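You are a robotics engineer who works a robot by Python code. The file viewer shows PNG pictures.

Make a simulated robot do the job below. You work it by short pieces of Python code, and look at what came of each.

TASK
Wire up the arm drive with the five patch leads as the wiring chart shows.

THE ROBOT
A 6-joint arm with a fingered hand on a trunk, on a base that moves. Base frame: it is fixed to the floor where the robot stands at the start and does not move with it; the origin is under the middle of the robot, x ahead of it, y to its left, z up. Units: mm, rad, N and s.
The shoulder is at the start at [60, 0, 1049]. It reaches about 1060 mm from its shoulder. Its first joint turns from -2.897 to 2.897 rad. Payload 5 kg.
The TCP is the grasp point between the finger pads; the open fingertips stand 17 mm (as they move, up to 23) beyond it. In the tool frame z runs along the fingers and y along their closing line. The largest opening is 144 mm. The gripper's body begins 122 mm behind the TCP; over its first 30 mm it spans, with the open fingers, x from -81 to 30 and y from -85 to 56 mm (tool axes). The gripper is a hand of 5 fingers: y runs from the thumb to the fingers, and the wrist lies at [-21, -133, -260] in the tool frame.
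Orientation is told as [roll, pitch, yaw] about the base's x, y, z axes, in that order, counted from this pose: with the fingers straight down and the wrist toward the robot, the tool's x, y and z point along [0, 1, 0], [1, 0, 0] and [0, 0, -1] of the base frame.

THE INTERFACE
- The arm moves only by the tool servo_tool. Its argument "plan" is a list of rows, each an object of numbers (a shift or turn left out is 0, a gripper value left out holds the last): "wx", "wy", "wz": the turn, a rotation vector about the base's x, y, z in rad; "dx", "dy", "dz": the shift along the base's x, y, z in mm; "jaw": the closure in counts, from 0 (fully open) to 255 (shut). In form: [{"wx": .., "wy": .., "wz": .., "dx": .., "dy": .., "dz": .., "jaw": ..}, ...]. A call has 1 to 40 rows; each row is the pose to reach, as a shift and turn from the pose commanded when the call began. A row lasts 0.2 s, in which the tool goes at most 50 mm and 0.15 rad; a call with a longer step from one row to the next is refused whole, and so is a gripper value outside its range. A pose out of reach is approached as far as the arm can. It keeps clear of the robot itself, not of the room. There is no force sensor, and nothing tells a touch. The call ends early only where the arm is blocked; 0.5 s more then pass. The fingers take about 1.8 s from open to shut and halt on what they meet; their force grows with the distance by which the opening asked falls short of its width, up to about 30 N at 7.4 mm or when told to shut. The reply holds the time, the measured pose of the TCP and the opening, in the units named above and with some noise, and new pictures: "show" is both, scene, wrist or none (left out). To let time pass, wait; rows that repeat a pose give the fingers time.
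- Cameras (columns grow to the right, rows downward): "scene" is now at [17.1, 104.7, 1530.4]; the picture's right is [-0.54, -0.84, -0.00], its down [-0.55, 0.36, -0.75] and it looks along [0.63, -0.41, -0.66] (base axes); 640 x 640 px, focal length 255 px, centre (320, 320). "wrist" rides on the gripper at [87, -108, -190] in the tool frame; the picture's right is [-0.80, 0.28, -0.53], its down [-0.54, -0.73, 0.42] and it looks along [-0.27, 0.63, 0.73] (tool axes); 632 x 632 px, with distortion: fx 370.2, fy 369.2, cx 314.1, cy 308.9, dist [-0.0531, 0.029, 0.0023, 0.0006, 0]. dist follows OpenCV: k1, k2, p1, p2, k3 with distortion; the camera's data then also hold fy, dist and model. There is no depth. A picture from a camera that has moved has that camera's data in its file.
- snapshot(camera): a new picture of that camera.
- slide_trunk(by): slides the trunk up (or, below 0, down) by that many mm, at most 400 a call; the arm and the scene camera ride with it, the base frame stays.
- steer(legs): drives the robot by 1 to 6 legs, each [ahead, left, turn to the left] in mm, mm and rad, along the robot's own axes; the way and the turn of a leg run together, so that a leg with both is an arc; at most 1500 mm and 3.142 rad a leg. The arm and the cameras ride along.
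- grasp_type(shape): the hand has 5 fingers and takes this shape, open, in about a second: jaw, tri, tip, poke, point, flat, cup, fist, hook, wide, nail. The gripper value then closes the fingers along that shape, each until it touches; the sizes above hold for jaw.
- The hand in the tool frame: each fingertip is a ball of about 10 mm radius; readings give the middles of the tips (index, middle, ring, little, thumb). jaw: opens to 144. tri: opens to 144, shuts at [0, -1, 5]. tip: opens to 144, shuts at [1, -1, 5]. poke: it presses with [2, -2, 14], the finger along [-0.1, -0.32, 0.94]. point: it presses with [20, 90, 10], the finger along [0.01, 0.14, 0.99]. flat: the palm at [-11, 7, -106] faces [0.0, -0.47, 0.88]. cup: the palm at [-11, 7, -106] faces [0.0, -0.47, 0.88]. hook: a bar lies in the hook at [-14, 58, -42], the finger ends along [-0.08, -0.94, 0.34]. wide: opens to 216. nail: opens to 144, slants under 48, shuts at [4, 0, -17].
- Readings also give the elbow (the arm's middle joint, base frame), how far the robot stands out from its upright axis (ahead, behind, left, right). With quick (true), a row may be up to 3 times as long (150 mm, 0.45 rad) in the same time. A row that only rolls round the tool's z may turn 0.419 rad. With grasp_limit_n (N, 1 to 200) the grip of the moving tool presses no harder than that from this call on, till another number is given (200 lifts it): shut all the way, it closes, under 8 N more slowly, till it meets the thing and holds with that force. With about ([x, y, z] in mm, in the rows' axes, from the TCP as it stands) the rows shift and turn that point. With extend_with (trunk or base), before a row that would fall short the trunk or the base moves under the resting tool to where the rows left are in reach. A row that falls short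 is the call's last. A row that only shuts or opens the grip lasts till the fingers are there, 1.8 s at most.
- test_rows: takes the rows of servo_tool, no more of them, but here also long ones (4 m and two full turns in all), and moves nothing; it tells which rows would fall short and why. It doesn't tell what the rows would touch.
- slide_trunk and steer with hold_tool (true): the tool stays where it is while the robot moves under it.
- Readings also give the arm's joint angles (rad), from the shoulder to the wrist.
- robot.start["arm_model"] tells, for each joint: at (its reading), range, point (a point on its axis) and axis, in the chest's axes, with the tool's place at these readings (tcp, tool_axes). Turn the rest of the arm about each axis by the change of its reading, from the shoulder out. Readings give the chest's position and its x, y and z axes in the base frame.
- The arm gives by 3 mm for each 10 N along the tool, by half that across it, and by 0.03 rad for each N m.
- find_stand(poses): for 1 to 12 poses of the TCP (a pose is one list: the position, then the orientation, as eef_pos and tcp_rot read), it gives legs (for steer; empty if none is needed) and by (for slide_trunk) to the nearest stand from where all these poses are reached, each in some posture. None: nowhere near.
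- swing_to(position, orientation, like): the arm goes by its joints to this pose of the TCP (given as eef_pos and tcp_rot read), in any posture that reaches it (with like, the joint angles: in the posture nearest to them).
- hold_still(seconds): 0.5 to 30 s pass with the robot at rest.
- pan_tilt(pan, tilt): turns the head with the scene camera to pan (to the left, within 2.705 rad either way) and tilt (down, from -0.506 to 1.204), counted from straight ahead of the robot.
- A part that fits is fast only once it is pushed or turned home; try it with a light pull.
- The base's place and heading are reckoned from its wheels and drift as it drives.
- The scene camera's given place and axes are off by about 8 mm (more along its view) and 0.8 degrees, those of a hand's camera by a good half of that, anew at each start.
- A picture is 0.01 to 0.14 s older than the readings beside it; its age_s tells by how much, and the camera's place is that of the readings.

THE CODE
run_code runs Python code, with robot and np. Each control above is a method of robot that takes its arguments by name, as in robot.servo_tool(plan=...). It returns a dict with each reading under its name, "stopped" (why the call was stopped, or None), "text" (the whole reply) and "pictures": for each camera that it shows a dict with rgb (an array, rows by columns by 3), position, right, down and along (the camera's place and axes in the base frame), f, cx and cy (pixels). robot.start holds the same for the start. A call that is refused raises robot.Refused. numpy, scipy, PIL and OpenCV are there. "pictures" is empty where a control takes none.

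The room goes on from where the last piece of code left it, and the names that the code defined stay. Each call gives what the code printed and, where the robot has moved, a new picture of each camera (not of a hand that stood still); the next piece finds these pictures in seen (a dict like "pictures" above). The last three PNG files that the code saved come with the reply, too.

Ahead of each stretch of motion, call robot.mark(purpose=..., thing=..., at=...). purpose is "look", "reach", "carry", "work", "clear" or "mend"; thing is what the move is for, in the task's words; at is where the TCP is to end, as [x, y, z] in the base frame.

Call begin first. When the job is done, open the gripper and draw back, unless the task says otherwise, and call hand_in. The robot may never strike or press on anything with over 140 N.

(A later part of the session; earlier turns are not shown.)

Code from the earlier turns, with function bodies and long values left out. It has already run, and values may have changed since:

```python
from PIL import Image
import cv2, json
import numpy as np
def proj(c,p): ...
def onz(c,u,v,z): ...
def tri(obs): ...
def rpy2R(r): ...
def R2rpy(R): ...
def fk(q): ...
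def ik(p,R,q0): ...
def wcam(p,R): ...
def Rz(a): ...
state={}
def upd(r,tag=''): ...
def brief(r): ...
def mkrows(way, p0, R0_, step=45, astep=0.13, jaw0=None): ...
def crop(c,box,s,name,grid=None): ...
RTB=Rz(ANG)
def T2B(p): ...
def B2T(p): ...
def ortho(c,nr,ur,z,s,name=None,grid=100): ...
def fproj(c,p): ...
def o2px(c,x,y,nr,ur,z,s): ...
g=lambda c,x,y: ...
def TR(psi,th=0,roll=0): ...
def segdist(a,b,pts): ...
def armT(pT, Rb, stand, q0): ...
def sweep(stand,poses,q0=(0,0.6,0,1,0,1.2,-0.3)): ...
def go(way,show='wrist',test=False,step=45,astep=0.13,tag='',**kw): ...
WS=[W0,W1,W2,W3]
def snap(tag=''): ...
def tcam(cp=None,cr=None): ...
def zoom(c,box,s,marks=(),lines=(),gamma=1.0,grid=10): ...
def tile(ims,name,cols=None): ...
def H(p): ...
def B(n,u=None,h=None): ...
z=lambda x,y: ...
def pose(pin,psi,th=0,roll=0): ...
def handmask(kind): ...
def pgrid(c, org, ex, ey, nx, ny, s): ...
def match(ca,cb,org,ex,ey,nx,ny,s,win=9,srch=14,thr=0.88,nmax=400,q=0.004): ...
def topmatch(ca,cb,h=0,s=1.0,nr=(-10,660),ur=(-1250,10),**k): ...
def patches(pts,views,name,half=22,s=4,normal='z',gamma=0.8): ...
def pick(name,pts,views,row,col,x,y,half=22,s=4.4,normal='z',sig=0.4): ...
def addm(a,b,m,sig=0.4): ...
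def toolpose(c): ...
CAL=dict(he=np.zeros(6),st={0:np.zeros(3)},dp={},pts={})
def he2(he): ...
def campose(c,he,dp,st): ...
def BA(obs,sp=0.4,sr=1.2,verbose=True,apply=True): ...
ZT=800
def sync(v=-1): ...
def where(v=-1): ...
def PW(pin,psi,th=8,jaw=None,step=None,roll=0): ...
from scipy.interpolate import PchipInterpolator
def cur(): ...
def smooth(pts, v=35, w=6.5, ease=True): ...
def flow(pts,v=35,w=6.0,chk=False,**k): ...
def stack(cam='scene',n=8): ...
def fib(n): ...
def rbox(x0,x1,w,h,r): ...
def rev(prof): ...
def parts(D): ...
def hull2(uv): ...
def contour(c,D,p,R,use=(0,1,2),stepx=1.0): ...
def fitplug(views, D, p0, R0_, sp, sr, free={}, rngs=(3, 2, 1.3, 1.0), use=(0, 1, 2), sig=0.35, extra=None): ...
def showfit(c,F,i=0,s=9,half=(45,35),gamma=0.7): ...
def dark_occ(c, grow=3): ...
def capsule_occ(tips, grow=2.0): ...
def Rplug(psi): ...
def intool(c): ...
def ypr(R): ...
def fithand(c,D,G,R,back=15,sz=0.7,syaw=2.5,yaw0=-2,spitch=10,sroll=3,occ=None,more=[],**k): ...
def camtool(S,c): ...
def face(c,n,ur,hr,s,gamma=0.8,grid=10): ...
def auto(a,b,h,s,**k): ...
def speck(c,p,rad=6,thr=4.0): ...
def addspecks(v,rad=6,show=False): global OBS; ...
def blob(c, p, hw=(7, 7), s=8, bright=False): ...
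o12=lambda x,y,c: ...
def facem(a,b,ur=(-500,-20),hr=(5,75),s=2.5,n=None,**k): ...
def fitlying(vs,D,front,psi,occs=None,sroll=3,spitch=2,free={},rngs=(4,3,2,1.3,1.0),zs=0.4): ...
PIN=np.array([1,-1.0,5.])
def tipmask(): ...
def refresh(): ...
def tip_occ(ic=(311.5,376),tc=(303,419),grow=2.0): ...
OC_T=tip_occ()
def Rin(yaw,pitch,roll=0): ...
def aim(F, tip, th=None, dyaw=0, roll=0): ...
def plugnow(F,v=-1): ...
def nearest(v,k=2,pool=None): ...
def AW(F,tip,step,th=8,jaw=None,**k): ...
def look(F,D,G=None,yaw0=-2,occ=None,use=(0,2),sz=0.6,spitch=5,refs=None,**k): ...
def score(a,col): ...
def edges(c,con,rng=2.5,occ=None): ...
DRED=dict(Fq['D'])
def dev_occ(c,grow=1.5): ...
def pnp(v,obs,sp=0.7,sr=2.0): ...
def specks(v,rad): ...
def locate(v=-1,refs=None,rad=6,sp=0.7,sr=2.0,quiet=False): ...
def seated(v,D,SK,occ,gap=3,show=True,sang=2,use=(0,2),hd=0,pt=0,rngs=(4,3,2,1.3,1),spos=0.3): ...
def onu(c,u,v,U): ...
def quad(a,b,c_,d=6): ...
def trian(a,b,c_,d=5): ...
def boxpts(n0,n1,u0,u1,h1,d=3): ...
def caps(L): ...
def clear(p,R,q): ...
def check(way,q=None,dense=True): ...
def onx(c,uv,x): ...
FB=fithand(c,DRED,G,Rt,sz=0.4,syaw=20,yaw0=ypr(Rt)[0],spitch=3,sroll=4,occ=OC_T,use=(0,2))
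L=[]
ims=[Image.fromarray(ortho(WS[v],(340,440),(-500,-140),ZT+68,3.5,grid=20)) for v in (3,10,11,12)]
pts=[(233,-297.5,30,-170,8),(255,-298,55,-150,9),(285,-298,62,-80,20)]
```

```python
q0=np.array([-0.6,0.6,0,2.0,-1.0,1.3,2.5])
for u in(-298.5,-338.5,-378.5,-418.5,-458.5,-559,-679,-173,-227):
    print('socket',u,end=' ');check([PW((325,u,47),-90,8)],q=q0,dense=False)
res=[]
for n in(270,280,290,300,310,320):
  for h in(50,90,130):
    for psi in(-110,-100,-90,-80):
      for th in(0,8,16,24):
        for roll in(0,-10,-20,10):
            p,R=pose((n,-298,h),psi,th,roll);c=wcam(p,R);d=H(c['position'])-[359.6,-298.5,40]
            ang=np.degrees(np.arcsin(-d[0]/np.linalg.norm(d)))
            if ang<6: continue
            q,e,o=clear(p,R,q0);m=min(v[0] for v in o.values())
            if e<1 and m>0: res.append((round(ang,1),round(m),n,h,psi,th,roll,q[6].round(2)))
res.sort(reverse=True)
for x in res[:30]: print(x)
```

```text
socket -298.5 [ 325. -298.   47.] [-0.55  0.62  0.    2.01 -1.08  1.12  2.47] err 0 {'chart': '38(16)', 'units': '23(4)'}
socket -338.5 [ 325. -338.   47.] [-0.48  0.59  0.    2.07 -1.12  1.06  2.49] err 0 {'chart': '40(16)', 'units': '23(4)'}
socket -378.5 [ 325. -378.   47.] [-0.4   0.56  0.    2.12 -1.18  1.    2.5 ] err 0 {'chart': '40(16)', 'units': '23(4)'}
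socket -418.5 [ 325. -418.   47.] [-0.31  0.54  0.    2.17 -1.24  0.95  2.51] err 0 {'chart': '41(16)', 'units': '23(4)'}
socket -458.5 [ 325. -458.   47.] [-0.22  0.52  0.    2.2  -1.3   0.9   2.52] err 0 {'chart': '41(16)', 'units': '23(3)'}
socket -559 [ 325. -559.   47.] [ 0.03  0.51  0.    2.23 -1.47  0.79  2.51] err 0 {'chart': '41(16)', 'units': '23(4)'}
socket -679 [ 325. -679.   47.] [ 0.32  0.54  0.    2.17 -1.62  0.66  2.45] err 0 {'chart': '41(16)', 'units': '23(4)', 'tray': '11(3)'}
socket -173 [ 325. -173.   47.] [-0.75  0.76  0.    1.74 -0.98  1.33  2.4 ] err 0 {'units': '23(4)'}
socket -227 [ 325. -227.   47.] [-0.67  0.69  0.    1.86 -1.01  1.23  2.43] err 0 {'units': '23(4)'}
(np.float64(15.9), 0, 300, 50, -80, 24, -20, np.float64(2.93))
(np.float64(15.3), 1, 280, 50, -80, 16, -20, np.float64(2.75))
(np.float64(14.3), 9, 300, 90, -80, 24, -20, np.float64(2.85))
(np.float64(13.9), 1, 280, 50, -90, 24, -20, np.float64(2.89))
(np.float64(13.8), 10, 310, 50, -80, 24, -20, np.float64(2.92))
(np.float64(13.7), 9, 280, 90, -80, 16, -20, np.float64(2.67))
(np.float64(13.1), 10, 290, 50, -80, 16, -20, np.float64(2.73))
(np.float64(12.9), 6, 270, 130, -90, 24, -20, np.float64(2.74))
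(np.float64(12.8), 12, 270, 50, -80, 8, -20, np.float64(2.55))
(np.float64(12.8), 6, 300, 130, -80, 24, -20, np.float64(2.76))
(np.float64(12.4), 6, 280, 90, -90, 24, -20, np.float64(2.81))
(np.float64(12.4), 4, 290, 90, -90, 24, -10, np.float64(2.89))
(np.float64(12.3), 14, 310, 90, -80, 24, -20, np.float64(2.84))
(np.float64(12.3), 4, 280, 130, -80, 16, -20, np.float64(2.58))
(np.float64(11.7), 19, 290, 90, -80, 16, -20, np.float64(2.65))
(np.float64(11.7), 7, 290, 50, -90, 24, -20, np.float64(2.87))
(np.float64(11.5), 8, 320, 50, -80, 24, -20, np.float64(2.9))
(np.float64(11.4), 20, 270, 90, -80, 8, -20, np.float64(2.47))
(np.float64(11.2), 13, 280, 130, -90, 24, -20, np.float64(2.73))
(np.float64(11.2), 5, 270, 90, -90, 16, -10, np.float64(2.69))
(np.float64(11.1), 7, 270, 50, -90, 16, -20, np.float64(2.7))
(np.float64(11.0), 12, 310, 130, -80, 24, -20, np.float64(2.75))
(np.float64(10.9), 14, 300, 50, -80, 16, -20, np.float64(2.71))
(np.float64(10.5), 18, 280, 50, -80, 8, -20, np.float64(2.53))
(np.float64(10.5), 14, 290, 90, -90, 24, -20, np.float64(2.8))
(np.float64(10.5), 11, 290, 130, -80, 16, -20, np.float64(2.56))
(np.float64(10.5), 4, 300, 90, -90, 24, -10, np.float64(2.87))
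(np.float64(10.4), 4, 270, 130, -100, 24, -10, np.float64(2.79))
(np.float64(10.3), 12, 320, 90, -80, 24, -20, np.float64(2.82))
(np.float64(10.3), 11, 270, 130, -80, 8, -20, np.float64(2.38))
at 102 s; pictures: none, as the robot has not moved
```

```python
def cur6():
    p=H(state['pc']+state['Rc']@PIN);X=RTB.T@state['Rc']
    # R = Rz(psi) R0 Ry(th) Rx(roll)
    psi=np.degrees(np.arctan2(X[1,0],X[0,0]))-90;th=np.degrees(np.arcsin(X[2,0]));roll=np.degrees(np.arctan2(-X[2,1],-X[2,2]))
    best=min(((np.abs(TR(psi,a*th,b*roll)-state['Rc']).max(),a,b) for a in(1,-1) for b in(1,-1)))
    assert best[0]<2e-3,best
    return [*p,psi,best[1]*th,best[2]*roll]
def smooth2(pts,v=35,w=6.0,ease=True):
    # pts: (n,u,h,psi,th,roll[,jaw])
    a=cur6();pts=[list(x) for x in pts];a[3]+=360*np.round((pts[0][3]-a[3])/360)
    hasj=any(len(x)>6 for x in pts);A=[a+[state.get('jaw') or 0]]
    for x in pts: A.append(x[:6]+[x[6] if len(x)>6 else A[-1][6]])
    A=np.array(A,float);d=np.diff(A,axis=0);L=np.maximum(np.linalg.norm(d[:,:3],axis=1)/v,np.linalg.norm(d[:,3:6],axis=1)/w)+1e-6
    s=np.r_[0,np.cumsum(L)];f=PchipInterpolator(s,A);n=int(np.ceil(s[-1]+(2 if ease and s[-1]>2 else 0)));sp=np.ones(n)
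    if ease and n>4: sp[[0,-1]]=0.3;sp[[1,-2]]=0.7
    t=np.cumsum(sp)/sp.sum()*s[-1];out=[]
    for a in f(t):
        p,R=pose(a[:3],a[3],a[4],a[5]);out.append((p,R,int(round(a[6])) if hasj else None,50))
    return out
def chkway(way,every=2,lim=45):
    q=np.array(state['r']['joint angles'])
    for i,w in enumerate(way):
        q,e,o=clear(w[0],w[1],q)
        if i%every==0 or i==len(way)-1 or e>2: print(i,H(w[0]+w[1]@PIN).round(),q.round(2),'err %.0f'%e,{k:'%.0f(%d)'%v for k,v in o.items() if v[0]<lim})
def fl(pts,v=35,w=6.0,chk=False,every=2,**k):
    way=smooth2(pts,v,w)
    if chk: print(len(way),'rows');chkway(way,every);return
    return go(way,astep=0.15,**k)
print(np.round(cur6(),2))
pts=[(234,-297.5,28,-169,8,0),(262,-298,52,-145,8,-4),(288,-298,60,-80,14,-18)]
fl(pts,chk=True)
p,R=pose(pts[-1][:3],*pts[-1][3:6]);c=wcam(p,R);print(H(c['position']).round(),fproj(c,B(np.array([[359.6,-298.5,40],[359.6,-458,40],[359.6,-173,40],[359.6,-559,40]]))).round().tolist())
```

```text
[ 229.81 -297.47   11.82 -170.82    7.91    0.12]
18 rows
0 [ 232. -297.   23.] [-0.39  0.77  0.    1.8  -0.4   1.46  2.97] err 0 {'chart': '10(8)'}
2 [ 246. -298.   42.] [-0.41  0.75  0.    1.77 -0.51  1.54  2.86] err 0 {'chart': '22(8)'}
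4 [ 259. -298.   51.] [-0.46  0.76  0.    1.74 -0.64  1.6   2.73] err 0 {'chart': '27(8)'}
6 [ 267. -298.   54.] [-0.5   0.77  0.    1.74 -0.76  1.62  2.63] err 0 {'chart': '24(8)'}
8 [ 274. -298.   56.] [-0.56  0.76  0.    1.76 -0.86  1.61  2.56] err 0 {'chart': '23(8)'}
10 [ 279. -298.   58.] [-0.61  0.75  0.    1.81 -0.97  1.57  2.53] err 0 {'chart': '26(8)'}
12 [ 284. -298.   59.] [-0.66  0.74  0.    1.88 -1.09  1.52  2.54] err 0 {'chart': '30(8)'}
14 [ 287. -298.   60.] [-0.72  0.71  0.    1.97 -1.21  1.45  2.59] err 0 {'chart': '22(16)'}
16 [ 288. -298.   60.] [-0.76  0.69  0.    2.06 -1.33  1.39  2.66] err 0 {'chart': '10(16)'}
17 [ 288. -298.   60.] [-0.77  0.69  0.    2.07 -1.35  1.38  2.67] err 0 {'chart': '9(16)'}
[ 306. -130.  229.] [[199.0, 358.0], [280.0, 265.0], [31.0, 551.0], [308.0, 234.0]]
at 102 s; pictures: none, as the robot has not moved
```

```python
for x in [(285,-298,60,-82,11,-18),(278,-298,65,-82,8,-18),(290,-298,70,-80,13,-20),(280,-310,70,-80,8,-20),(275,-310,70,-80,8,-20),(290,-320,70,-75,12,-20),(300,-320,70,-70,14,-20),(300,-330,70,-60,10,-25),(290,-330,70,-60,4,-25)]:
    p,R=pose(x[:3],*x[3:6]);c=wcam(p,R);d=H(c['position'])-[359.6,-298.5,40];q,e,o=clear(p,R,q0)
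    print(x,H(c['position']).round(),'ang %.1f'%np.degrees(np.arcsin(-d[0]/np.linalg.norm(d))),fproj(c,B(np.array([[359.6,-298.5,40],[359.6,-458,40]]))).round().tolist(),q.round(2),{k:'%.0f(%d)'%v for k,v in o.items() if v[0]<45})
```

```text
(285, -298, 60, -82, 11, -18) [ 317. -130.  226.] ang 9.6 [[193.0, 353.0], [272.0, 260.0]] [-0.76  0.7   0.    2.03 -1.31  1.42  2.58] {'chart': '13(16)'}
(278, -298, 65, -82, 8, -18) [ 319. -129.  228.] ang 9.2 [[181.0, 348.0], [264.0, 257.0]] [-0.75  0.69  0.    2.03 -1.28  1.44  2.5 ] {'chart': '16(16)'}
(290, -298, 70, -80, 13, -20) [ 311. -125.  232.] ang 10.7 [[197.0, 369.0], [275.0, 277.0]] [-0.77  0.69  0.    2.05 -1.36  1.45  2.61] {'chart': '16(16)'}
(280, -310, 70, -80, 8, -20) [ 315. -134.  227.] ang 10.3 [[173.0, 364.0], [262.0, 273.0]] [-0.75  0.68  0.    2.05 -1.33  1.45  2.51] {'chart': '9(16)'}
(275, -310, 70, -80, 8, -20) [ 310. -134.  227.] ang 11.4 [[166.0, 360.0], [258.0, 270.0]] [-0.76  0.67  0.    2.07 -1.32  1.45  2.52] {'chart': '9(16)'}
(290, -320, 70, -75, 12, -20) [ 298. -145.  231.] ang 14.0 [[182.0, 381.0], [280.0, 289.0]] [-0.75  0.65  0.    2.14 -1.44  1.37  2.65] {'chart': '-6(16)'}
(300, -320, 70, -70, 14, -20) [ 288. -147.  233.] ang 16.3 [[198.0, 386.0], [302.0, 299.0]] [-0.74  0.63  0.    2.2  -1.53  1.31  2.73] {'chart': '-16(16)', 'units': '45(3)'}
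(300, -330, 70, -60, 10, -25) [ 264. -144.  214.] ang 22.4 [[190.0, 380.0], [310.0, 321.0]] [-0.76  0.65  0.    2.26 -1.69  1.34  2.71] {'chart': '-24(16)', 'units': '42(3)'}
(290, -330, 70, -60, 4, -25) [ 266. -136.  207.] ang 21.8 [[180.0, 359.0], [300.0, 314.0]] [-0.76  0.64  0.    2.23 -1.63  1.36  2.55] {'chart': '-18(16)'}
at 102 s; pictures: none, as the robot has not moved
```

```python
robot.mark(purpose='carry',thing='red lead, second plug, to the driver POWER socket',at=list(map(float,pose((335,-298.5,47),-90,8)[0])))
pts=[(234,-297.5,28,-169,8,0),(262,-296,52,-145,8,-3),(288,-290,60,-82,13,-16)]
fl(pts,chk=True,every=20)
r=fl(pts,tag='redB front')
```

```text
18 rows
0 [ 232. -297.   23.] [-0.39  0.77  0.    1.8  -0.4   1.46  2.97] err 0 {'chart': '10(8)'}
17 [ 288. -290.   60.] [-0.76  0.68  0.    2.05 -1.3   1.38  2.63] err 0 {'chart': '14(16)'}
t 106.7 T [ 285.8 -288.4   64.6] err [ 0.2  1.4 -0.1] [ 0.  5. -7.] w 7.9 q [-0.763, 0.689, 0.0, 2.032, -1.297, 1.384, 2.616]
W 48
at 107 s; pictures: scene, wrist
```

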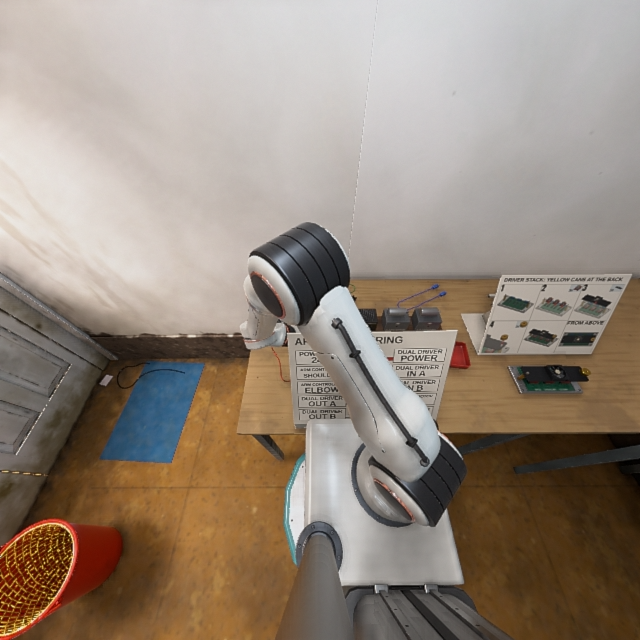

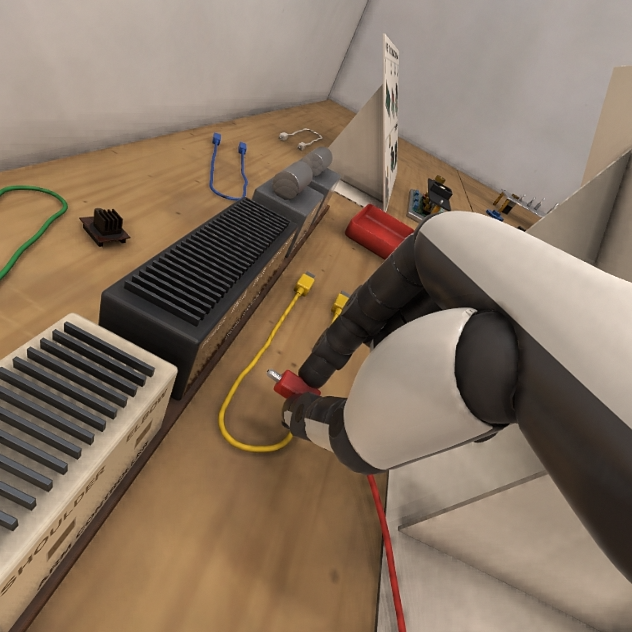

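```python
s=stack('wrist',12);WS[48]['rgb']=s['rgb']
locate(48,refs=[12,45,46])
c=WS[48]
ims=[face(c,359.6,(-500,-140),(0,80),3.5,gamma=0.55),face(c,359.6,(-360,-240),(10,75),10.5,gamma=0.5)]
o=Image.new('RGB',(1260,280+683));o.paste(ims[0],(0,0));o.paste(ims[1],(0,280));o.save('a.png')
zoom(c,(170,290,260,410),8,gamma=0.6).save('b.png')
FB2=fithand(c,DRED,FB['G']+[0,0,0.5],FB['R'],sz=0.5,syaw=20,spitch=4,sroll=4,occ=OC_T,use=(0,2))
showfit(intool(c),FB2,0,s=9).save('c.png')
```

```text
noise 5.905839177560484
locate 48 specks 14 obs 18 med 0.2 dp [-0.277  0.462  0.032  0.815  0.705 -0.386] sd [0.18  0.151 0.264 0.633 0.899 0.459]
pin [ 288.23 -288.55   58.93] psi -85.94 th 12.75 roll 15.64
G [ 3.63  1.13 13.04] tip [27.17  3.08 15.  ] ypr [4.7 4.8 1. ] sd [0.16 0.5  0.8  1.76 2.45 2.05] cost 10/46
at 107 s; pictures: a.png, b.png, c.png
```

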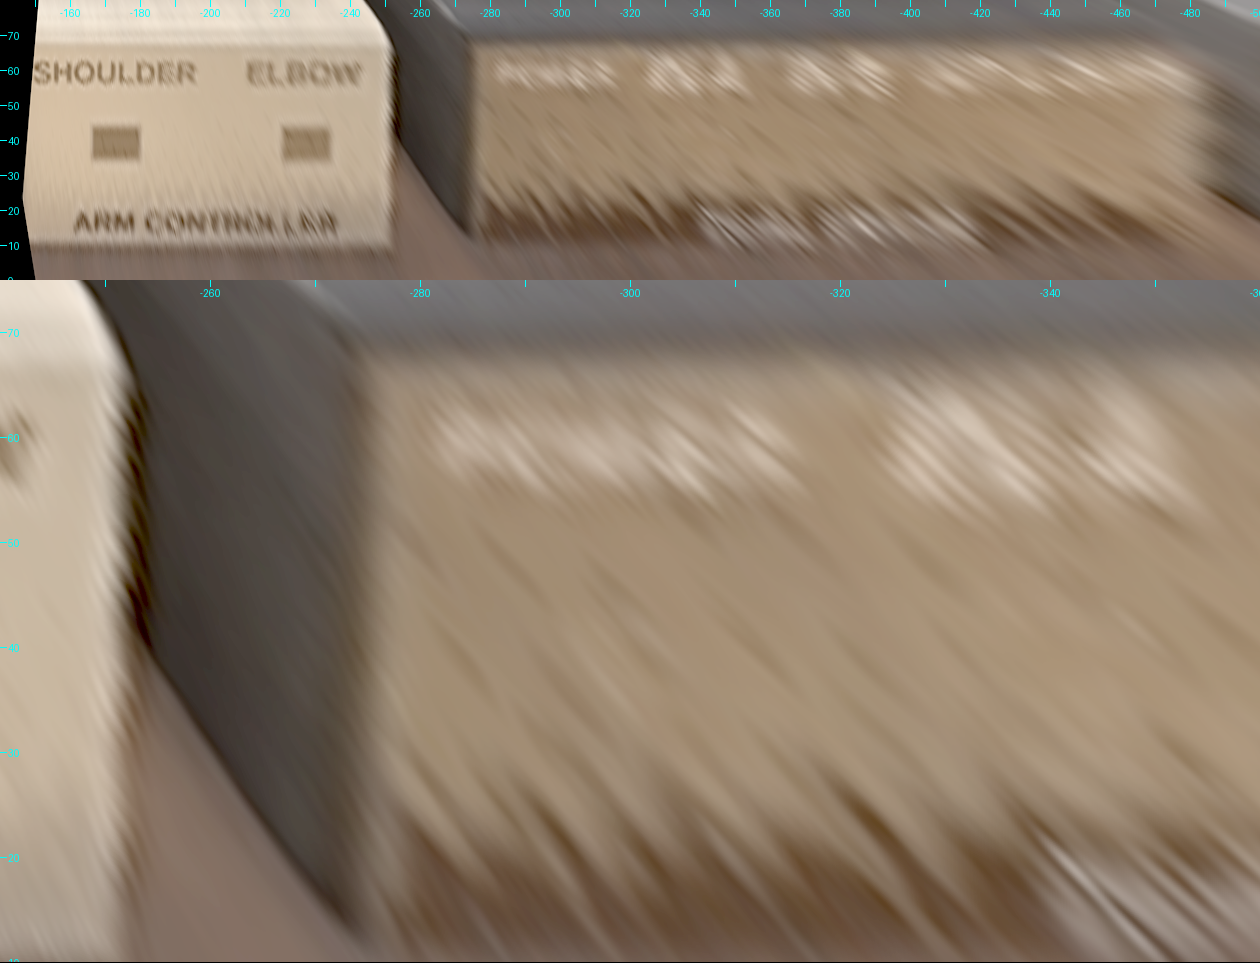

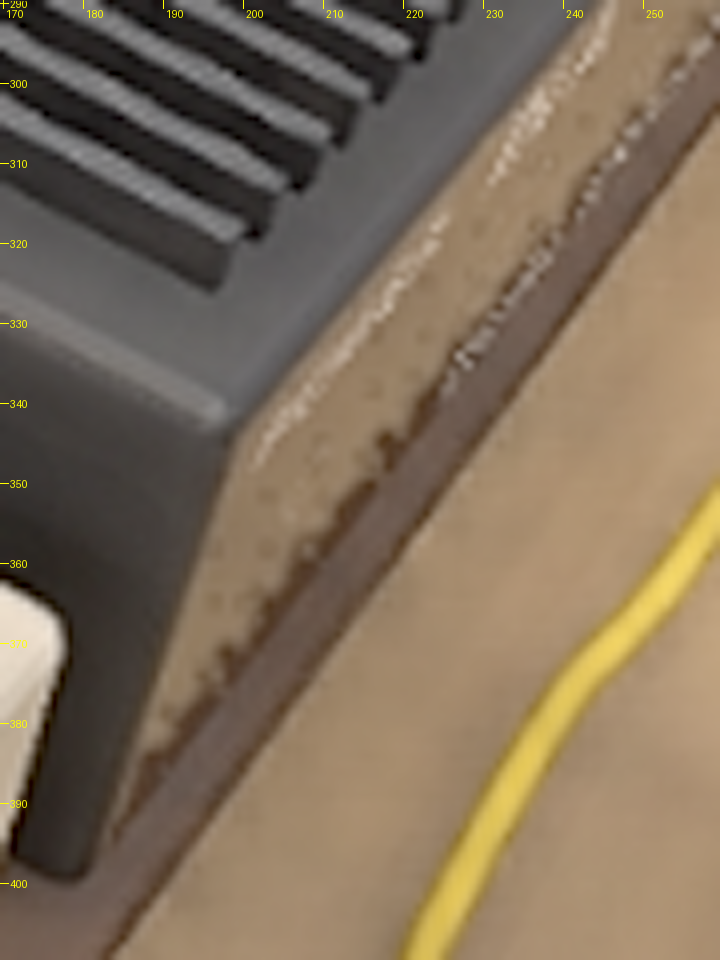

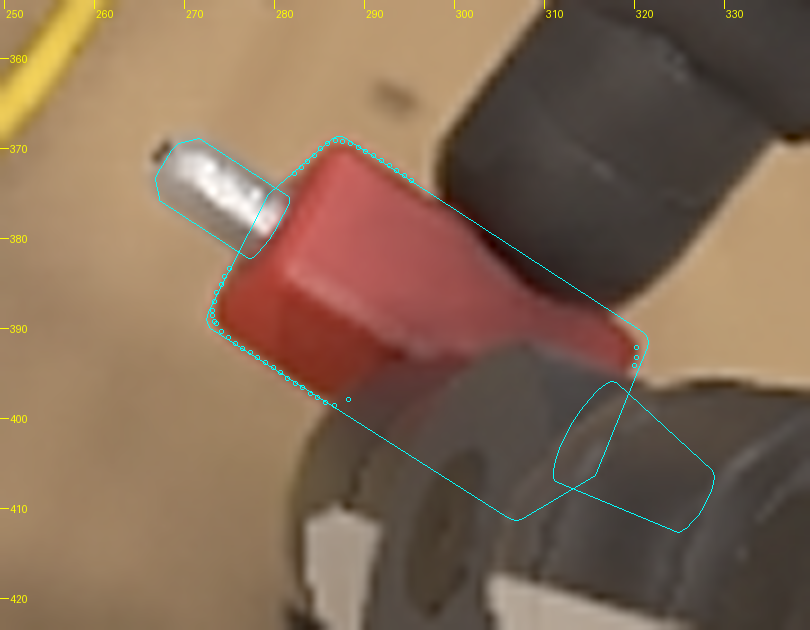

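```python
sc=stack('scene',8)
zoom(sc,(235,300,335,410),9,gamma=0.9).save('a.png')
zoom(WS[48],(330,440,480,632),5,gamma=0.9).save('b.png')
Image.fromarray(WS[44]['rgb']).save('c.png')
```

```text
noise 0.6894699892470616
at 107 s; pictures: a.png, b.png, c.png
```

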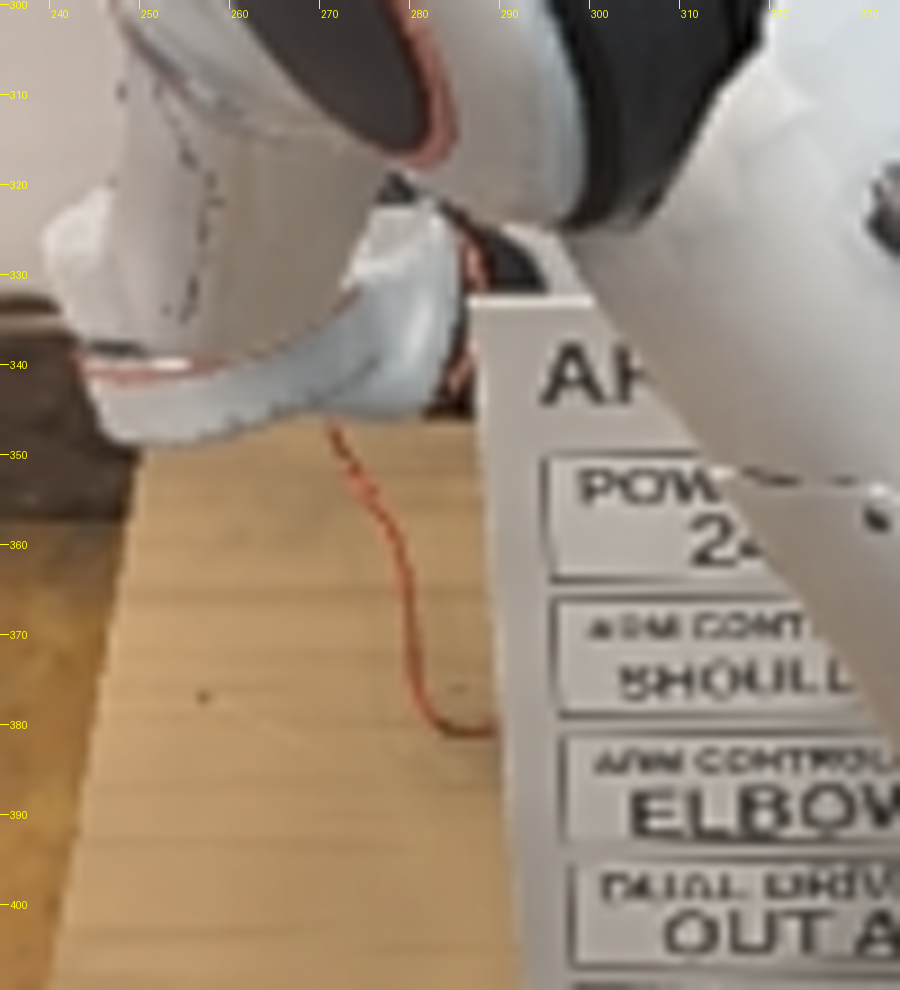

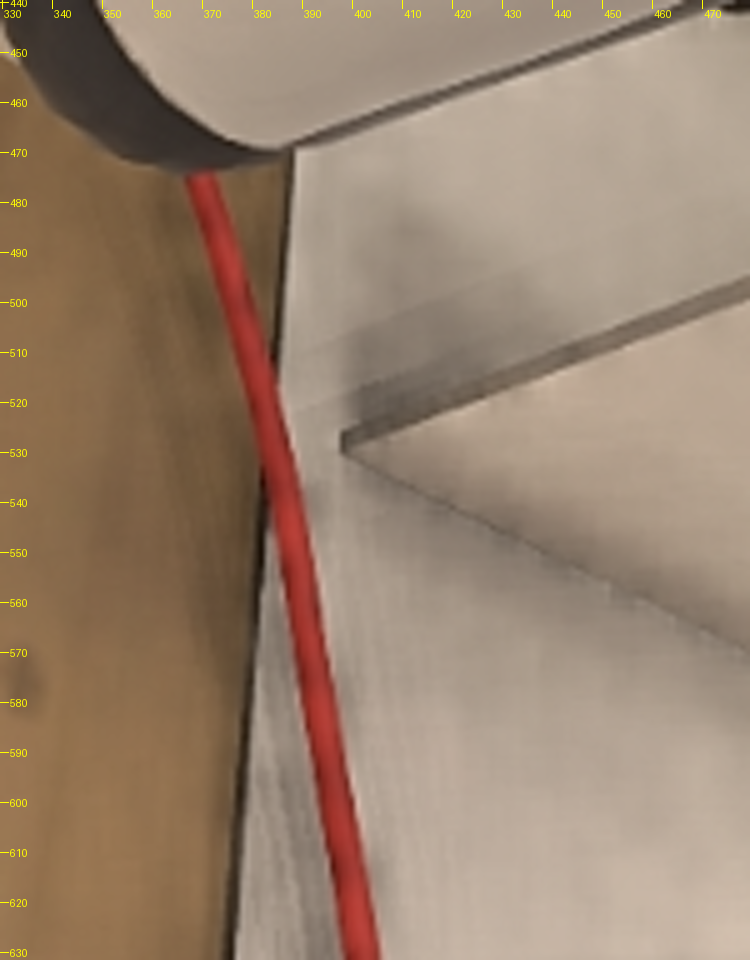

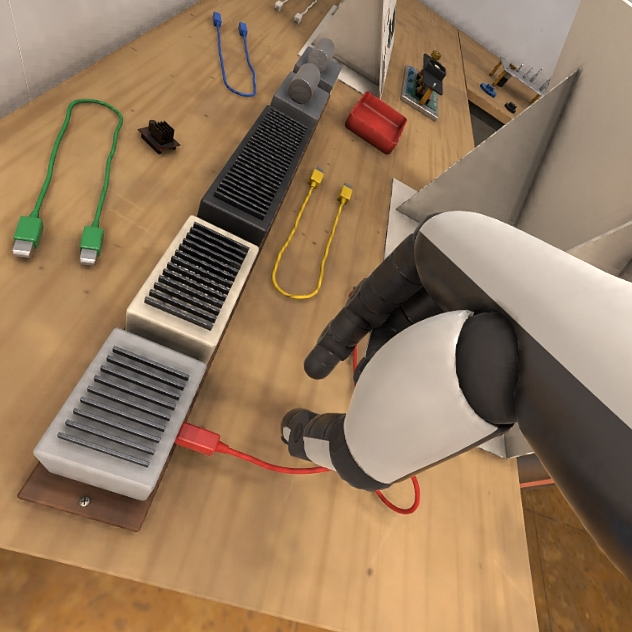

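```python
sync(48)
SKP=np.array([359.6,-298.4,39.9])
p,R,psi,th=aim(FB2,(351,SKP[1],SKP[2]),th=6);pin=H(p+R@PIN);print(pin,psi,th)
pts=[(pin[0]-14,pin[1]+1,pin[2]+2,psi,7,-3),(*pin,psi,6,0)]
fl(pts,chk=True)
r=fl(pts,tag='redB pre')
s=stack('wrist',4);WS[-1]['rgb']=s['rgb']
FB3=look(FB2,DRED,refs=[48,45],yaw0=3)
showfit(intool(WS[-1]),FB3,0,s=9).save('a.png')
```

```text
[ 323.688 -296.566   47.113] -85.27253661033828 6
5 rows
0 [ 289. -290.   58.] [-0.75  0.68  0.    2.04 -1.27  1.35  2.61] err 0 {'chart': '12(16)'}
2 [ 303. -295.   51.] [-0.63  0.62  0.    2.05 -1.16  1.19  2.5 ] err 0 {'chart': '15(16)', 'units': '43(3)'}
4 [ 324. -297.   47.] [-0.55  0.61  0.    2.02 -1.09  1.09  2.4 ] err 0 {'chart': '38(16)', 'units': '21(4)'}
t 108.2 T [ 320.8 -299.    53.3] err [-1.6 -1.1  1.3] [ 1. -0. -1.] w 7.6 q [-0.548, 0.604, 0.0, 2.018, -1.091, 1.093, 2.396]
W 49
noise 5.390904566403884
locate 49 specks 14 obs 26 med 0.5 dp [ 0.587  0.355 -0.106  0.843 -0.67   0.009] sd [0.173 0.119 0.203 0.534 0.707 0.415]
pin [ 323.64 -297.92   48.4 ] psi -85.25 th 6.08 roll -0.13
G [ 2.74  0.48 13.06] tip [26.22  1.82 15.98] ypr [3.2 7.1 0.7] sd [0.19 0.57 0.98 1.83 3.11 2.03] cost 7/43
tip [ 350.02 -298.53   40.15] heading left 1.5 pitch up -1.0 roll 0.8
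at 108 s; pictures: scene, wrist, a.png
```

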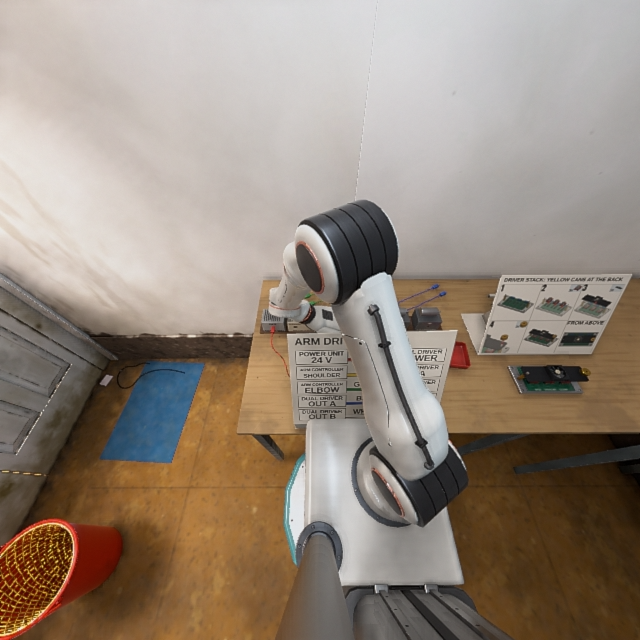

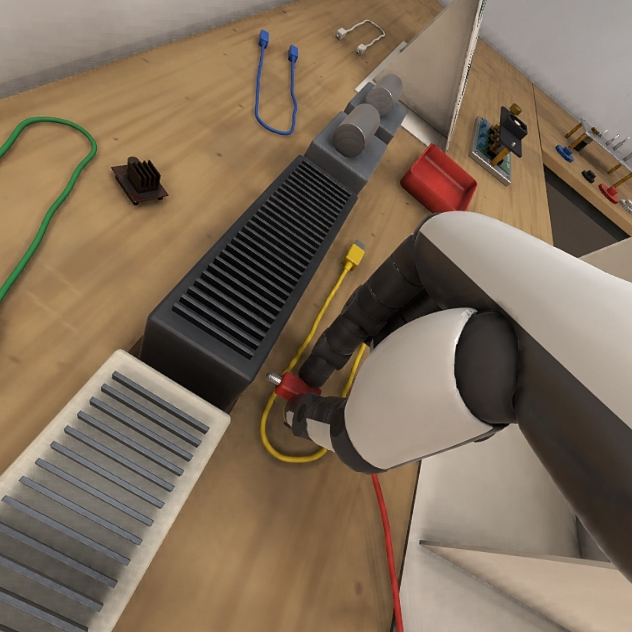

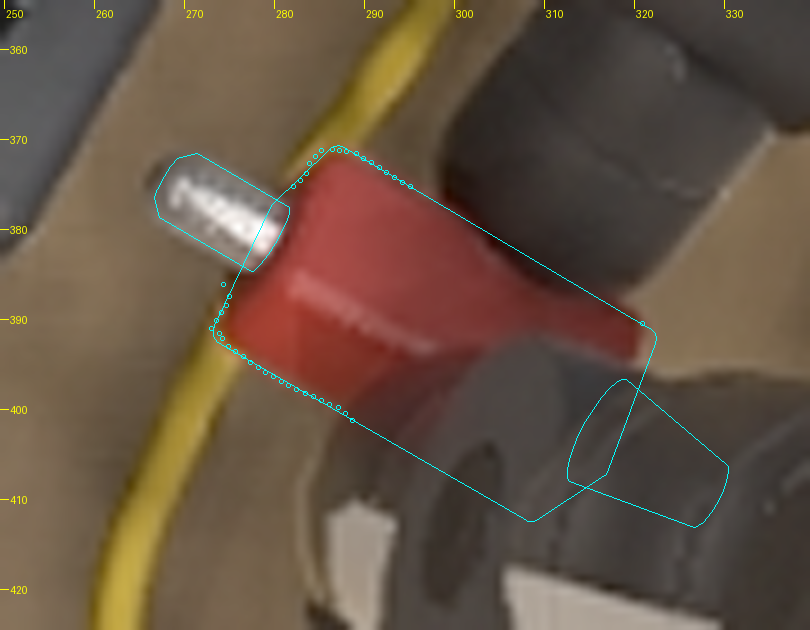

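```python
robot.mark(purpose='work',thing='push red plug into the driver POWER socket',at=list(map(float,aim(FB3,(368.3,SKP[1],SKP[2]),th=7)[0])))
sync()
way=[AW(FB3,(356,SKP[1]+0.2,39.9),4,th=7,dyaw=-1),AW(FB3,(362,SKP[1]+0.3,39.9),2,th=7,dyaw=-1)]
r=go(way,tag='redB in1')
s=stack('wrist',4);WS[-1]['rgb']=s['rgb'];c=WS[-1]
locate(refs=[49])
F4=fithand(c,DRED,FB3['G'],FB3['R'],sz=0.5,syaw=20,spitch=5,sroll=4,occ=OC_T|dev_occ(c,2.5),use=(0,2));plugnow(F4);plugnow(FB3)
showfit(intool(c),F4,0,s=9).save('a.png')
```

```text
t 109.9 T [ 331.6 -296.6   52.5] err [-2.2  1.2 -0.1] [-3.  4.  4.] w 8.8 q [-0.545, 0.632, 0.0, 1.972, -1.084, 1.124, 2.405]
W 50
noise 5.936850506542388
locate 50 specks 14 obs 60 med 0.19 dp [-0.722  0.331 -0.317  0.389 -0.838 -0.861] sd [0.075 0.1   0.175 0.426 0.589 0.286]
pin [ 333.28 -296.59   47.1 ] psi -87.59 th 6.86 roll 0.25
G [ 4.24  1.93 13.03] tip [27.8   2.09 15.51] ypr [0.4 6.  2.4] sd [0.34 0.65 1.15 2.31 3.79 2.91] cost 4/36
tip [ 361.25 -298.53   39.88] heading left 2.0 pitch up 0.8 roll 2.2
tip [ 359.72 -298.33   39.22] heading left -0.8 pitch up -0.2 roll 0.4
at 110 s; pictures: scene, wrist, a.png
```

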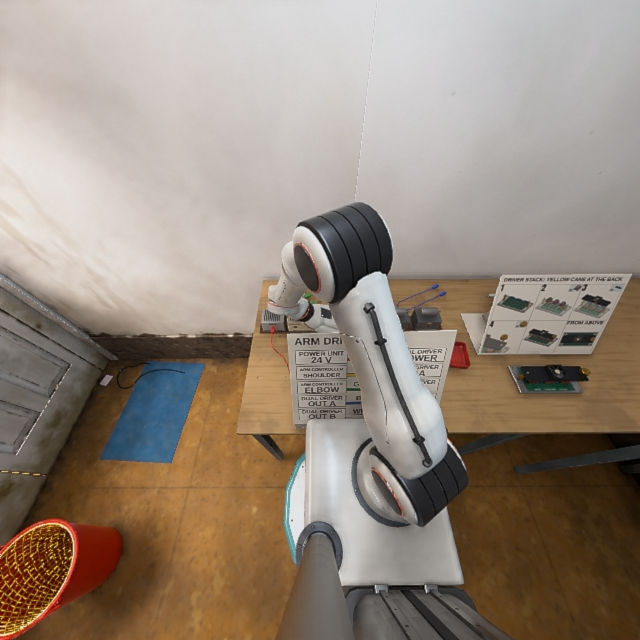

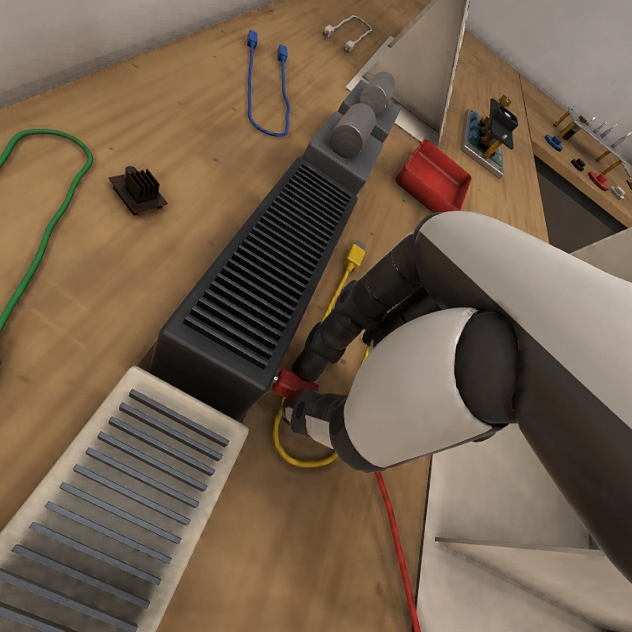

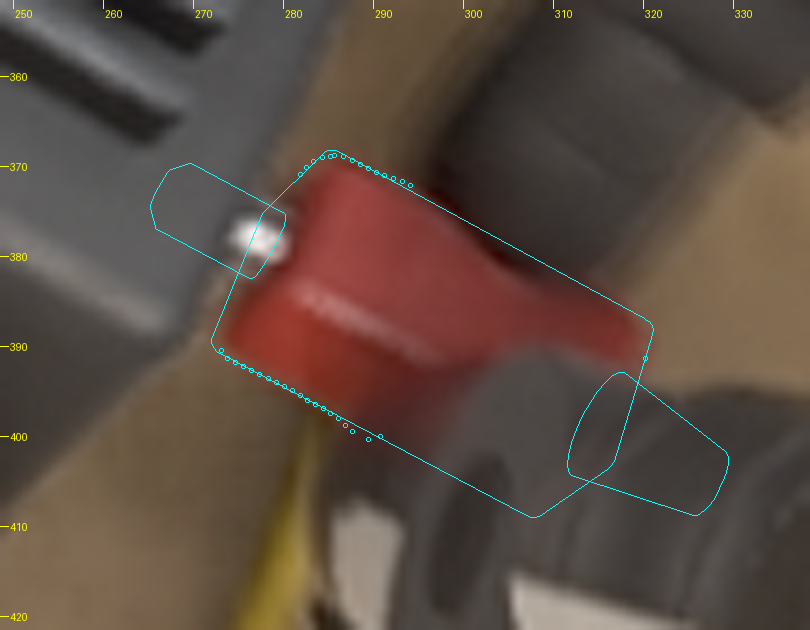

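```python
ims=[];
for i in range(4):
    r_=robot.snapshot(camera='wrist');c_=r_['pictures']['wrist'];print(r_.get('time_s'),c_.get('age_s'));ims.append(zoom(c_,(255,340,345,440),6))
ims.append(zoom(WS[49],(255,340,345,440),6));ims.append(zoom(WS[47],(255,340,345,440),6))
tile(ims,'a.png',cols=3)
print(state['r']['text'])
```

```text
None 0.025
None 0.025
None 0.025
None 0.025
time_s: 109.9
eef_pos: [901.0, -51.8, 852.5]
tcp_rot: [0.119, -0.004, -1.714]
width: 8.8
shape: tip
fingertips: [[2.8, 15.6, 6.5], [-11.7, -2.8, -83.8], [-34.8, -6.1, -93.0], [-53.2, -6.7, -100.2], [3.1, -13.3, 3.7]]
joint angles: [-0.545, 0.632, 0.0, 1.972, -1.084, 1.124, 2.405]
elbow: [640.3, 1.8, 1438.2]
joints allow a turn about the tool's z of: [1.745, -1.396]
trunk travel left (down, up): [-588.0, 2.0]
robot x, y, heading: [359.6, -71.2, -0.184]
stands out: [606.0, 319.0, 319.0, 319.0]
chest position: [355.8, -71.4, 1178.9]
chest axes: [[0.9828, -0.1846, -0.0007], [0.1846, 0.9828, -0.001], [0.0009, 0.0008, 1.0]]
head pan, tilt: [0.002, 0.949]
at 110 s; pictures: a.png
```

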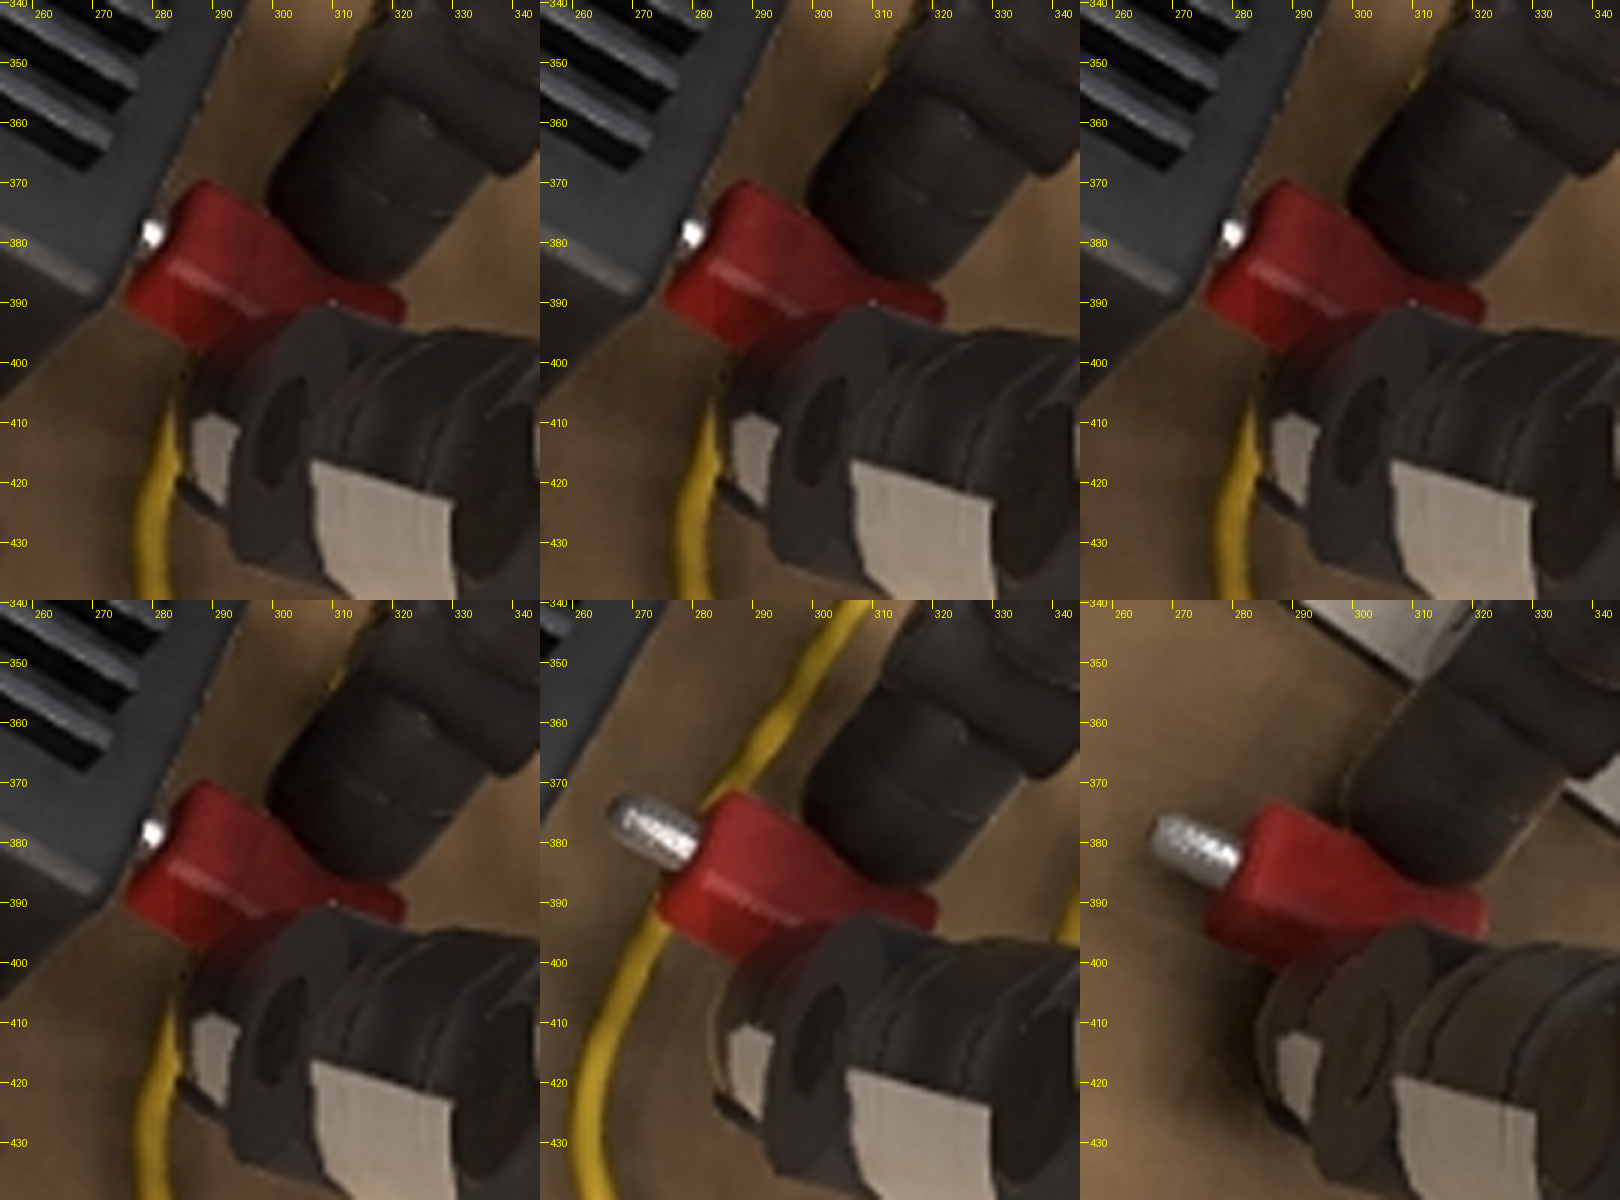

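```python
def settled(n=3,tag=''):
    last=None
    for i in range(25):
        c=robot.snapshot(camera='wrist')['pictures']['wrist'];g=cv2.GaussianBlur(c['rgb'].astype(np.float32).mean(2),(0,0),1.0);g/=g.mean()
        if last is not None:
            d=np.abs(g-last)[330:450,250:360].mean()
            if d<0.012: break
        last=g
    ims=[c]+[robot.snapshot(camera='wrist')['pictures']['wrist'] for k in range(n-1)]
    WS[-1]['rgb']=np.mean([x['rgb'] for x in ims],0).round().astype(np.uint8);print('settled after',i,'d %.4f'%d);return WS[-1]
c=settled();locate(refs=[49])
F4=fithand(c,DRED,FB3['G'],FB3['R'],sz=0.5,syaw=20,spitch=5,sroll=4,occ=OC_T|dev_occ(c,2.5),use=(0,2));plugnow(F4);plugnow(FB3)
F5=seated(-1,DRED,SKP,OC_T,gap=7,sang=4)
```

```text
settled after 1 d 0.0047
locate 50 specks 14 obs 62 med 0.18 dp [ 1.348  1.132 -0.089  1.221 -2.     0.215] sd [0.082 0.098 0.162 0.409 0.595 0.304]
pin [ 335.16 -295.41   47.33] psi -87.52 th 6.92 roll 0.19
G [ 2.86  1.6  13.11] tip [26.55  2.24 13.74] ypr [1.6 1.5 0.6] sd [0.23 0.51 0.9  2.19 2.54 1.74] cost 4/35
tip [ 361.69 -297.52   41.74] heading left 0.9 pitch up 5.4 roll 0.6
tip [ 361.62 -297.11   39.48] heading left -0.8 pitch up -0.1 roll 0.5
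front [ 352.76 -298.28   39.82] gap 6.84 +- 0.28 heading 0.5 pitch 4.5 roll 1.8 n 34 cost 4
in tool: axis at x=1 [ 1.    2.04 13.88] back 16.4 ypr [1.9 2.4 1.9]
at 110 s; pictures: a.png
```

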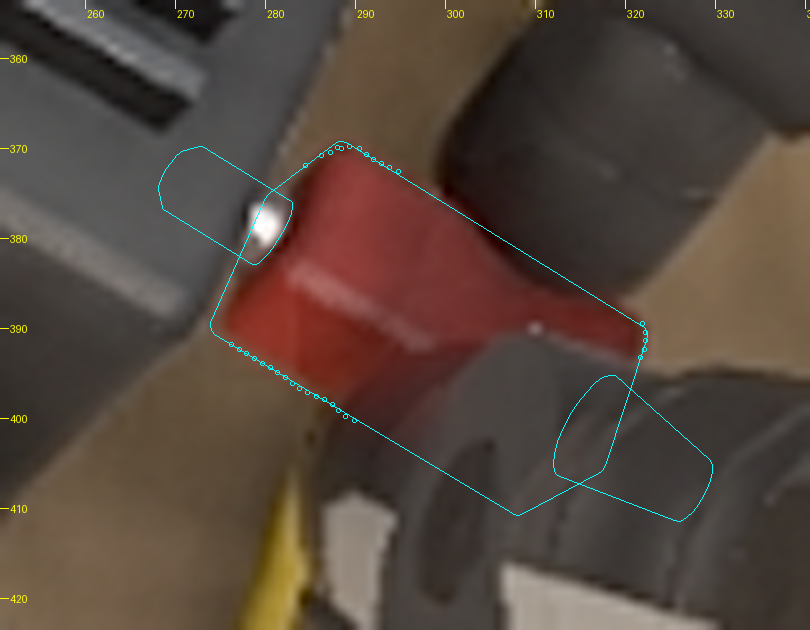

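```python
sync()
way=[AW(FB3,(364,SKP[1]+0.1,39.9),2.5,th=7),AW(FB3,(370,SKP[1]+0.5,39.9),1.5,th=7)]
r=go(way,tag='redB in2')
c=settled();locate(refs=[50]);plugnow(FB3)
F5=seated(-1,DRED,SKP,OC_T,gap=3,sang=4)
```

```text
t 112.0 T [ 337.  -298.7   52.4] err [-5.1 -0.1 -0.2] [-2.  0. -2.] w 8.0 q [-0.534, 0.634, 0.0, 1.967, -1.089, 1.115, 2.395]
W 51
settled after 1 d 0.0024
locate 51 specks 13 obs 111 med 0.62 dp [-0.1   -0.316 -0.043 -0.983 -0.158  0.698] sd [0.054 0.064 0.128 0.38  0.567 0.257]
pin [ 338.94 -298.56   47.77] psi -86.97 th 6.93 roll 0.07
tip [ 365.42 -299.99   39.92] heading left -0.2 pitch up -0.1 roll 0.6
front [ 362.37 -298.53   39.97] gap -2.77 +- 4.36 heading 5.1 pitch -2.7 roll 0.8 n 17 cost 4
in tool: axis at x=1 [ 1.    1.   11.79] back 22.6 ypr [-2.   9.6  0.7]
at 112 s; pictures: scene, wrist, a.png
```

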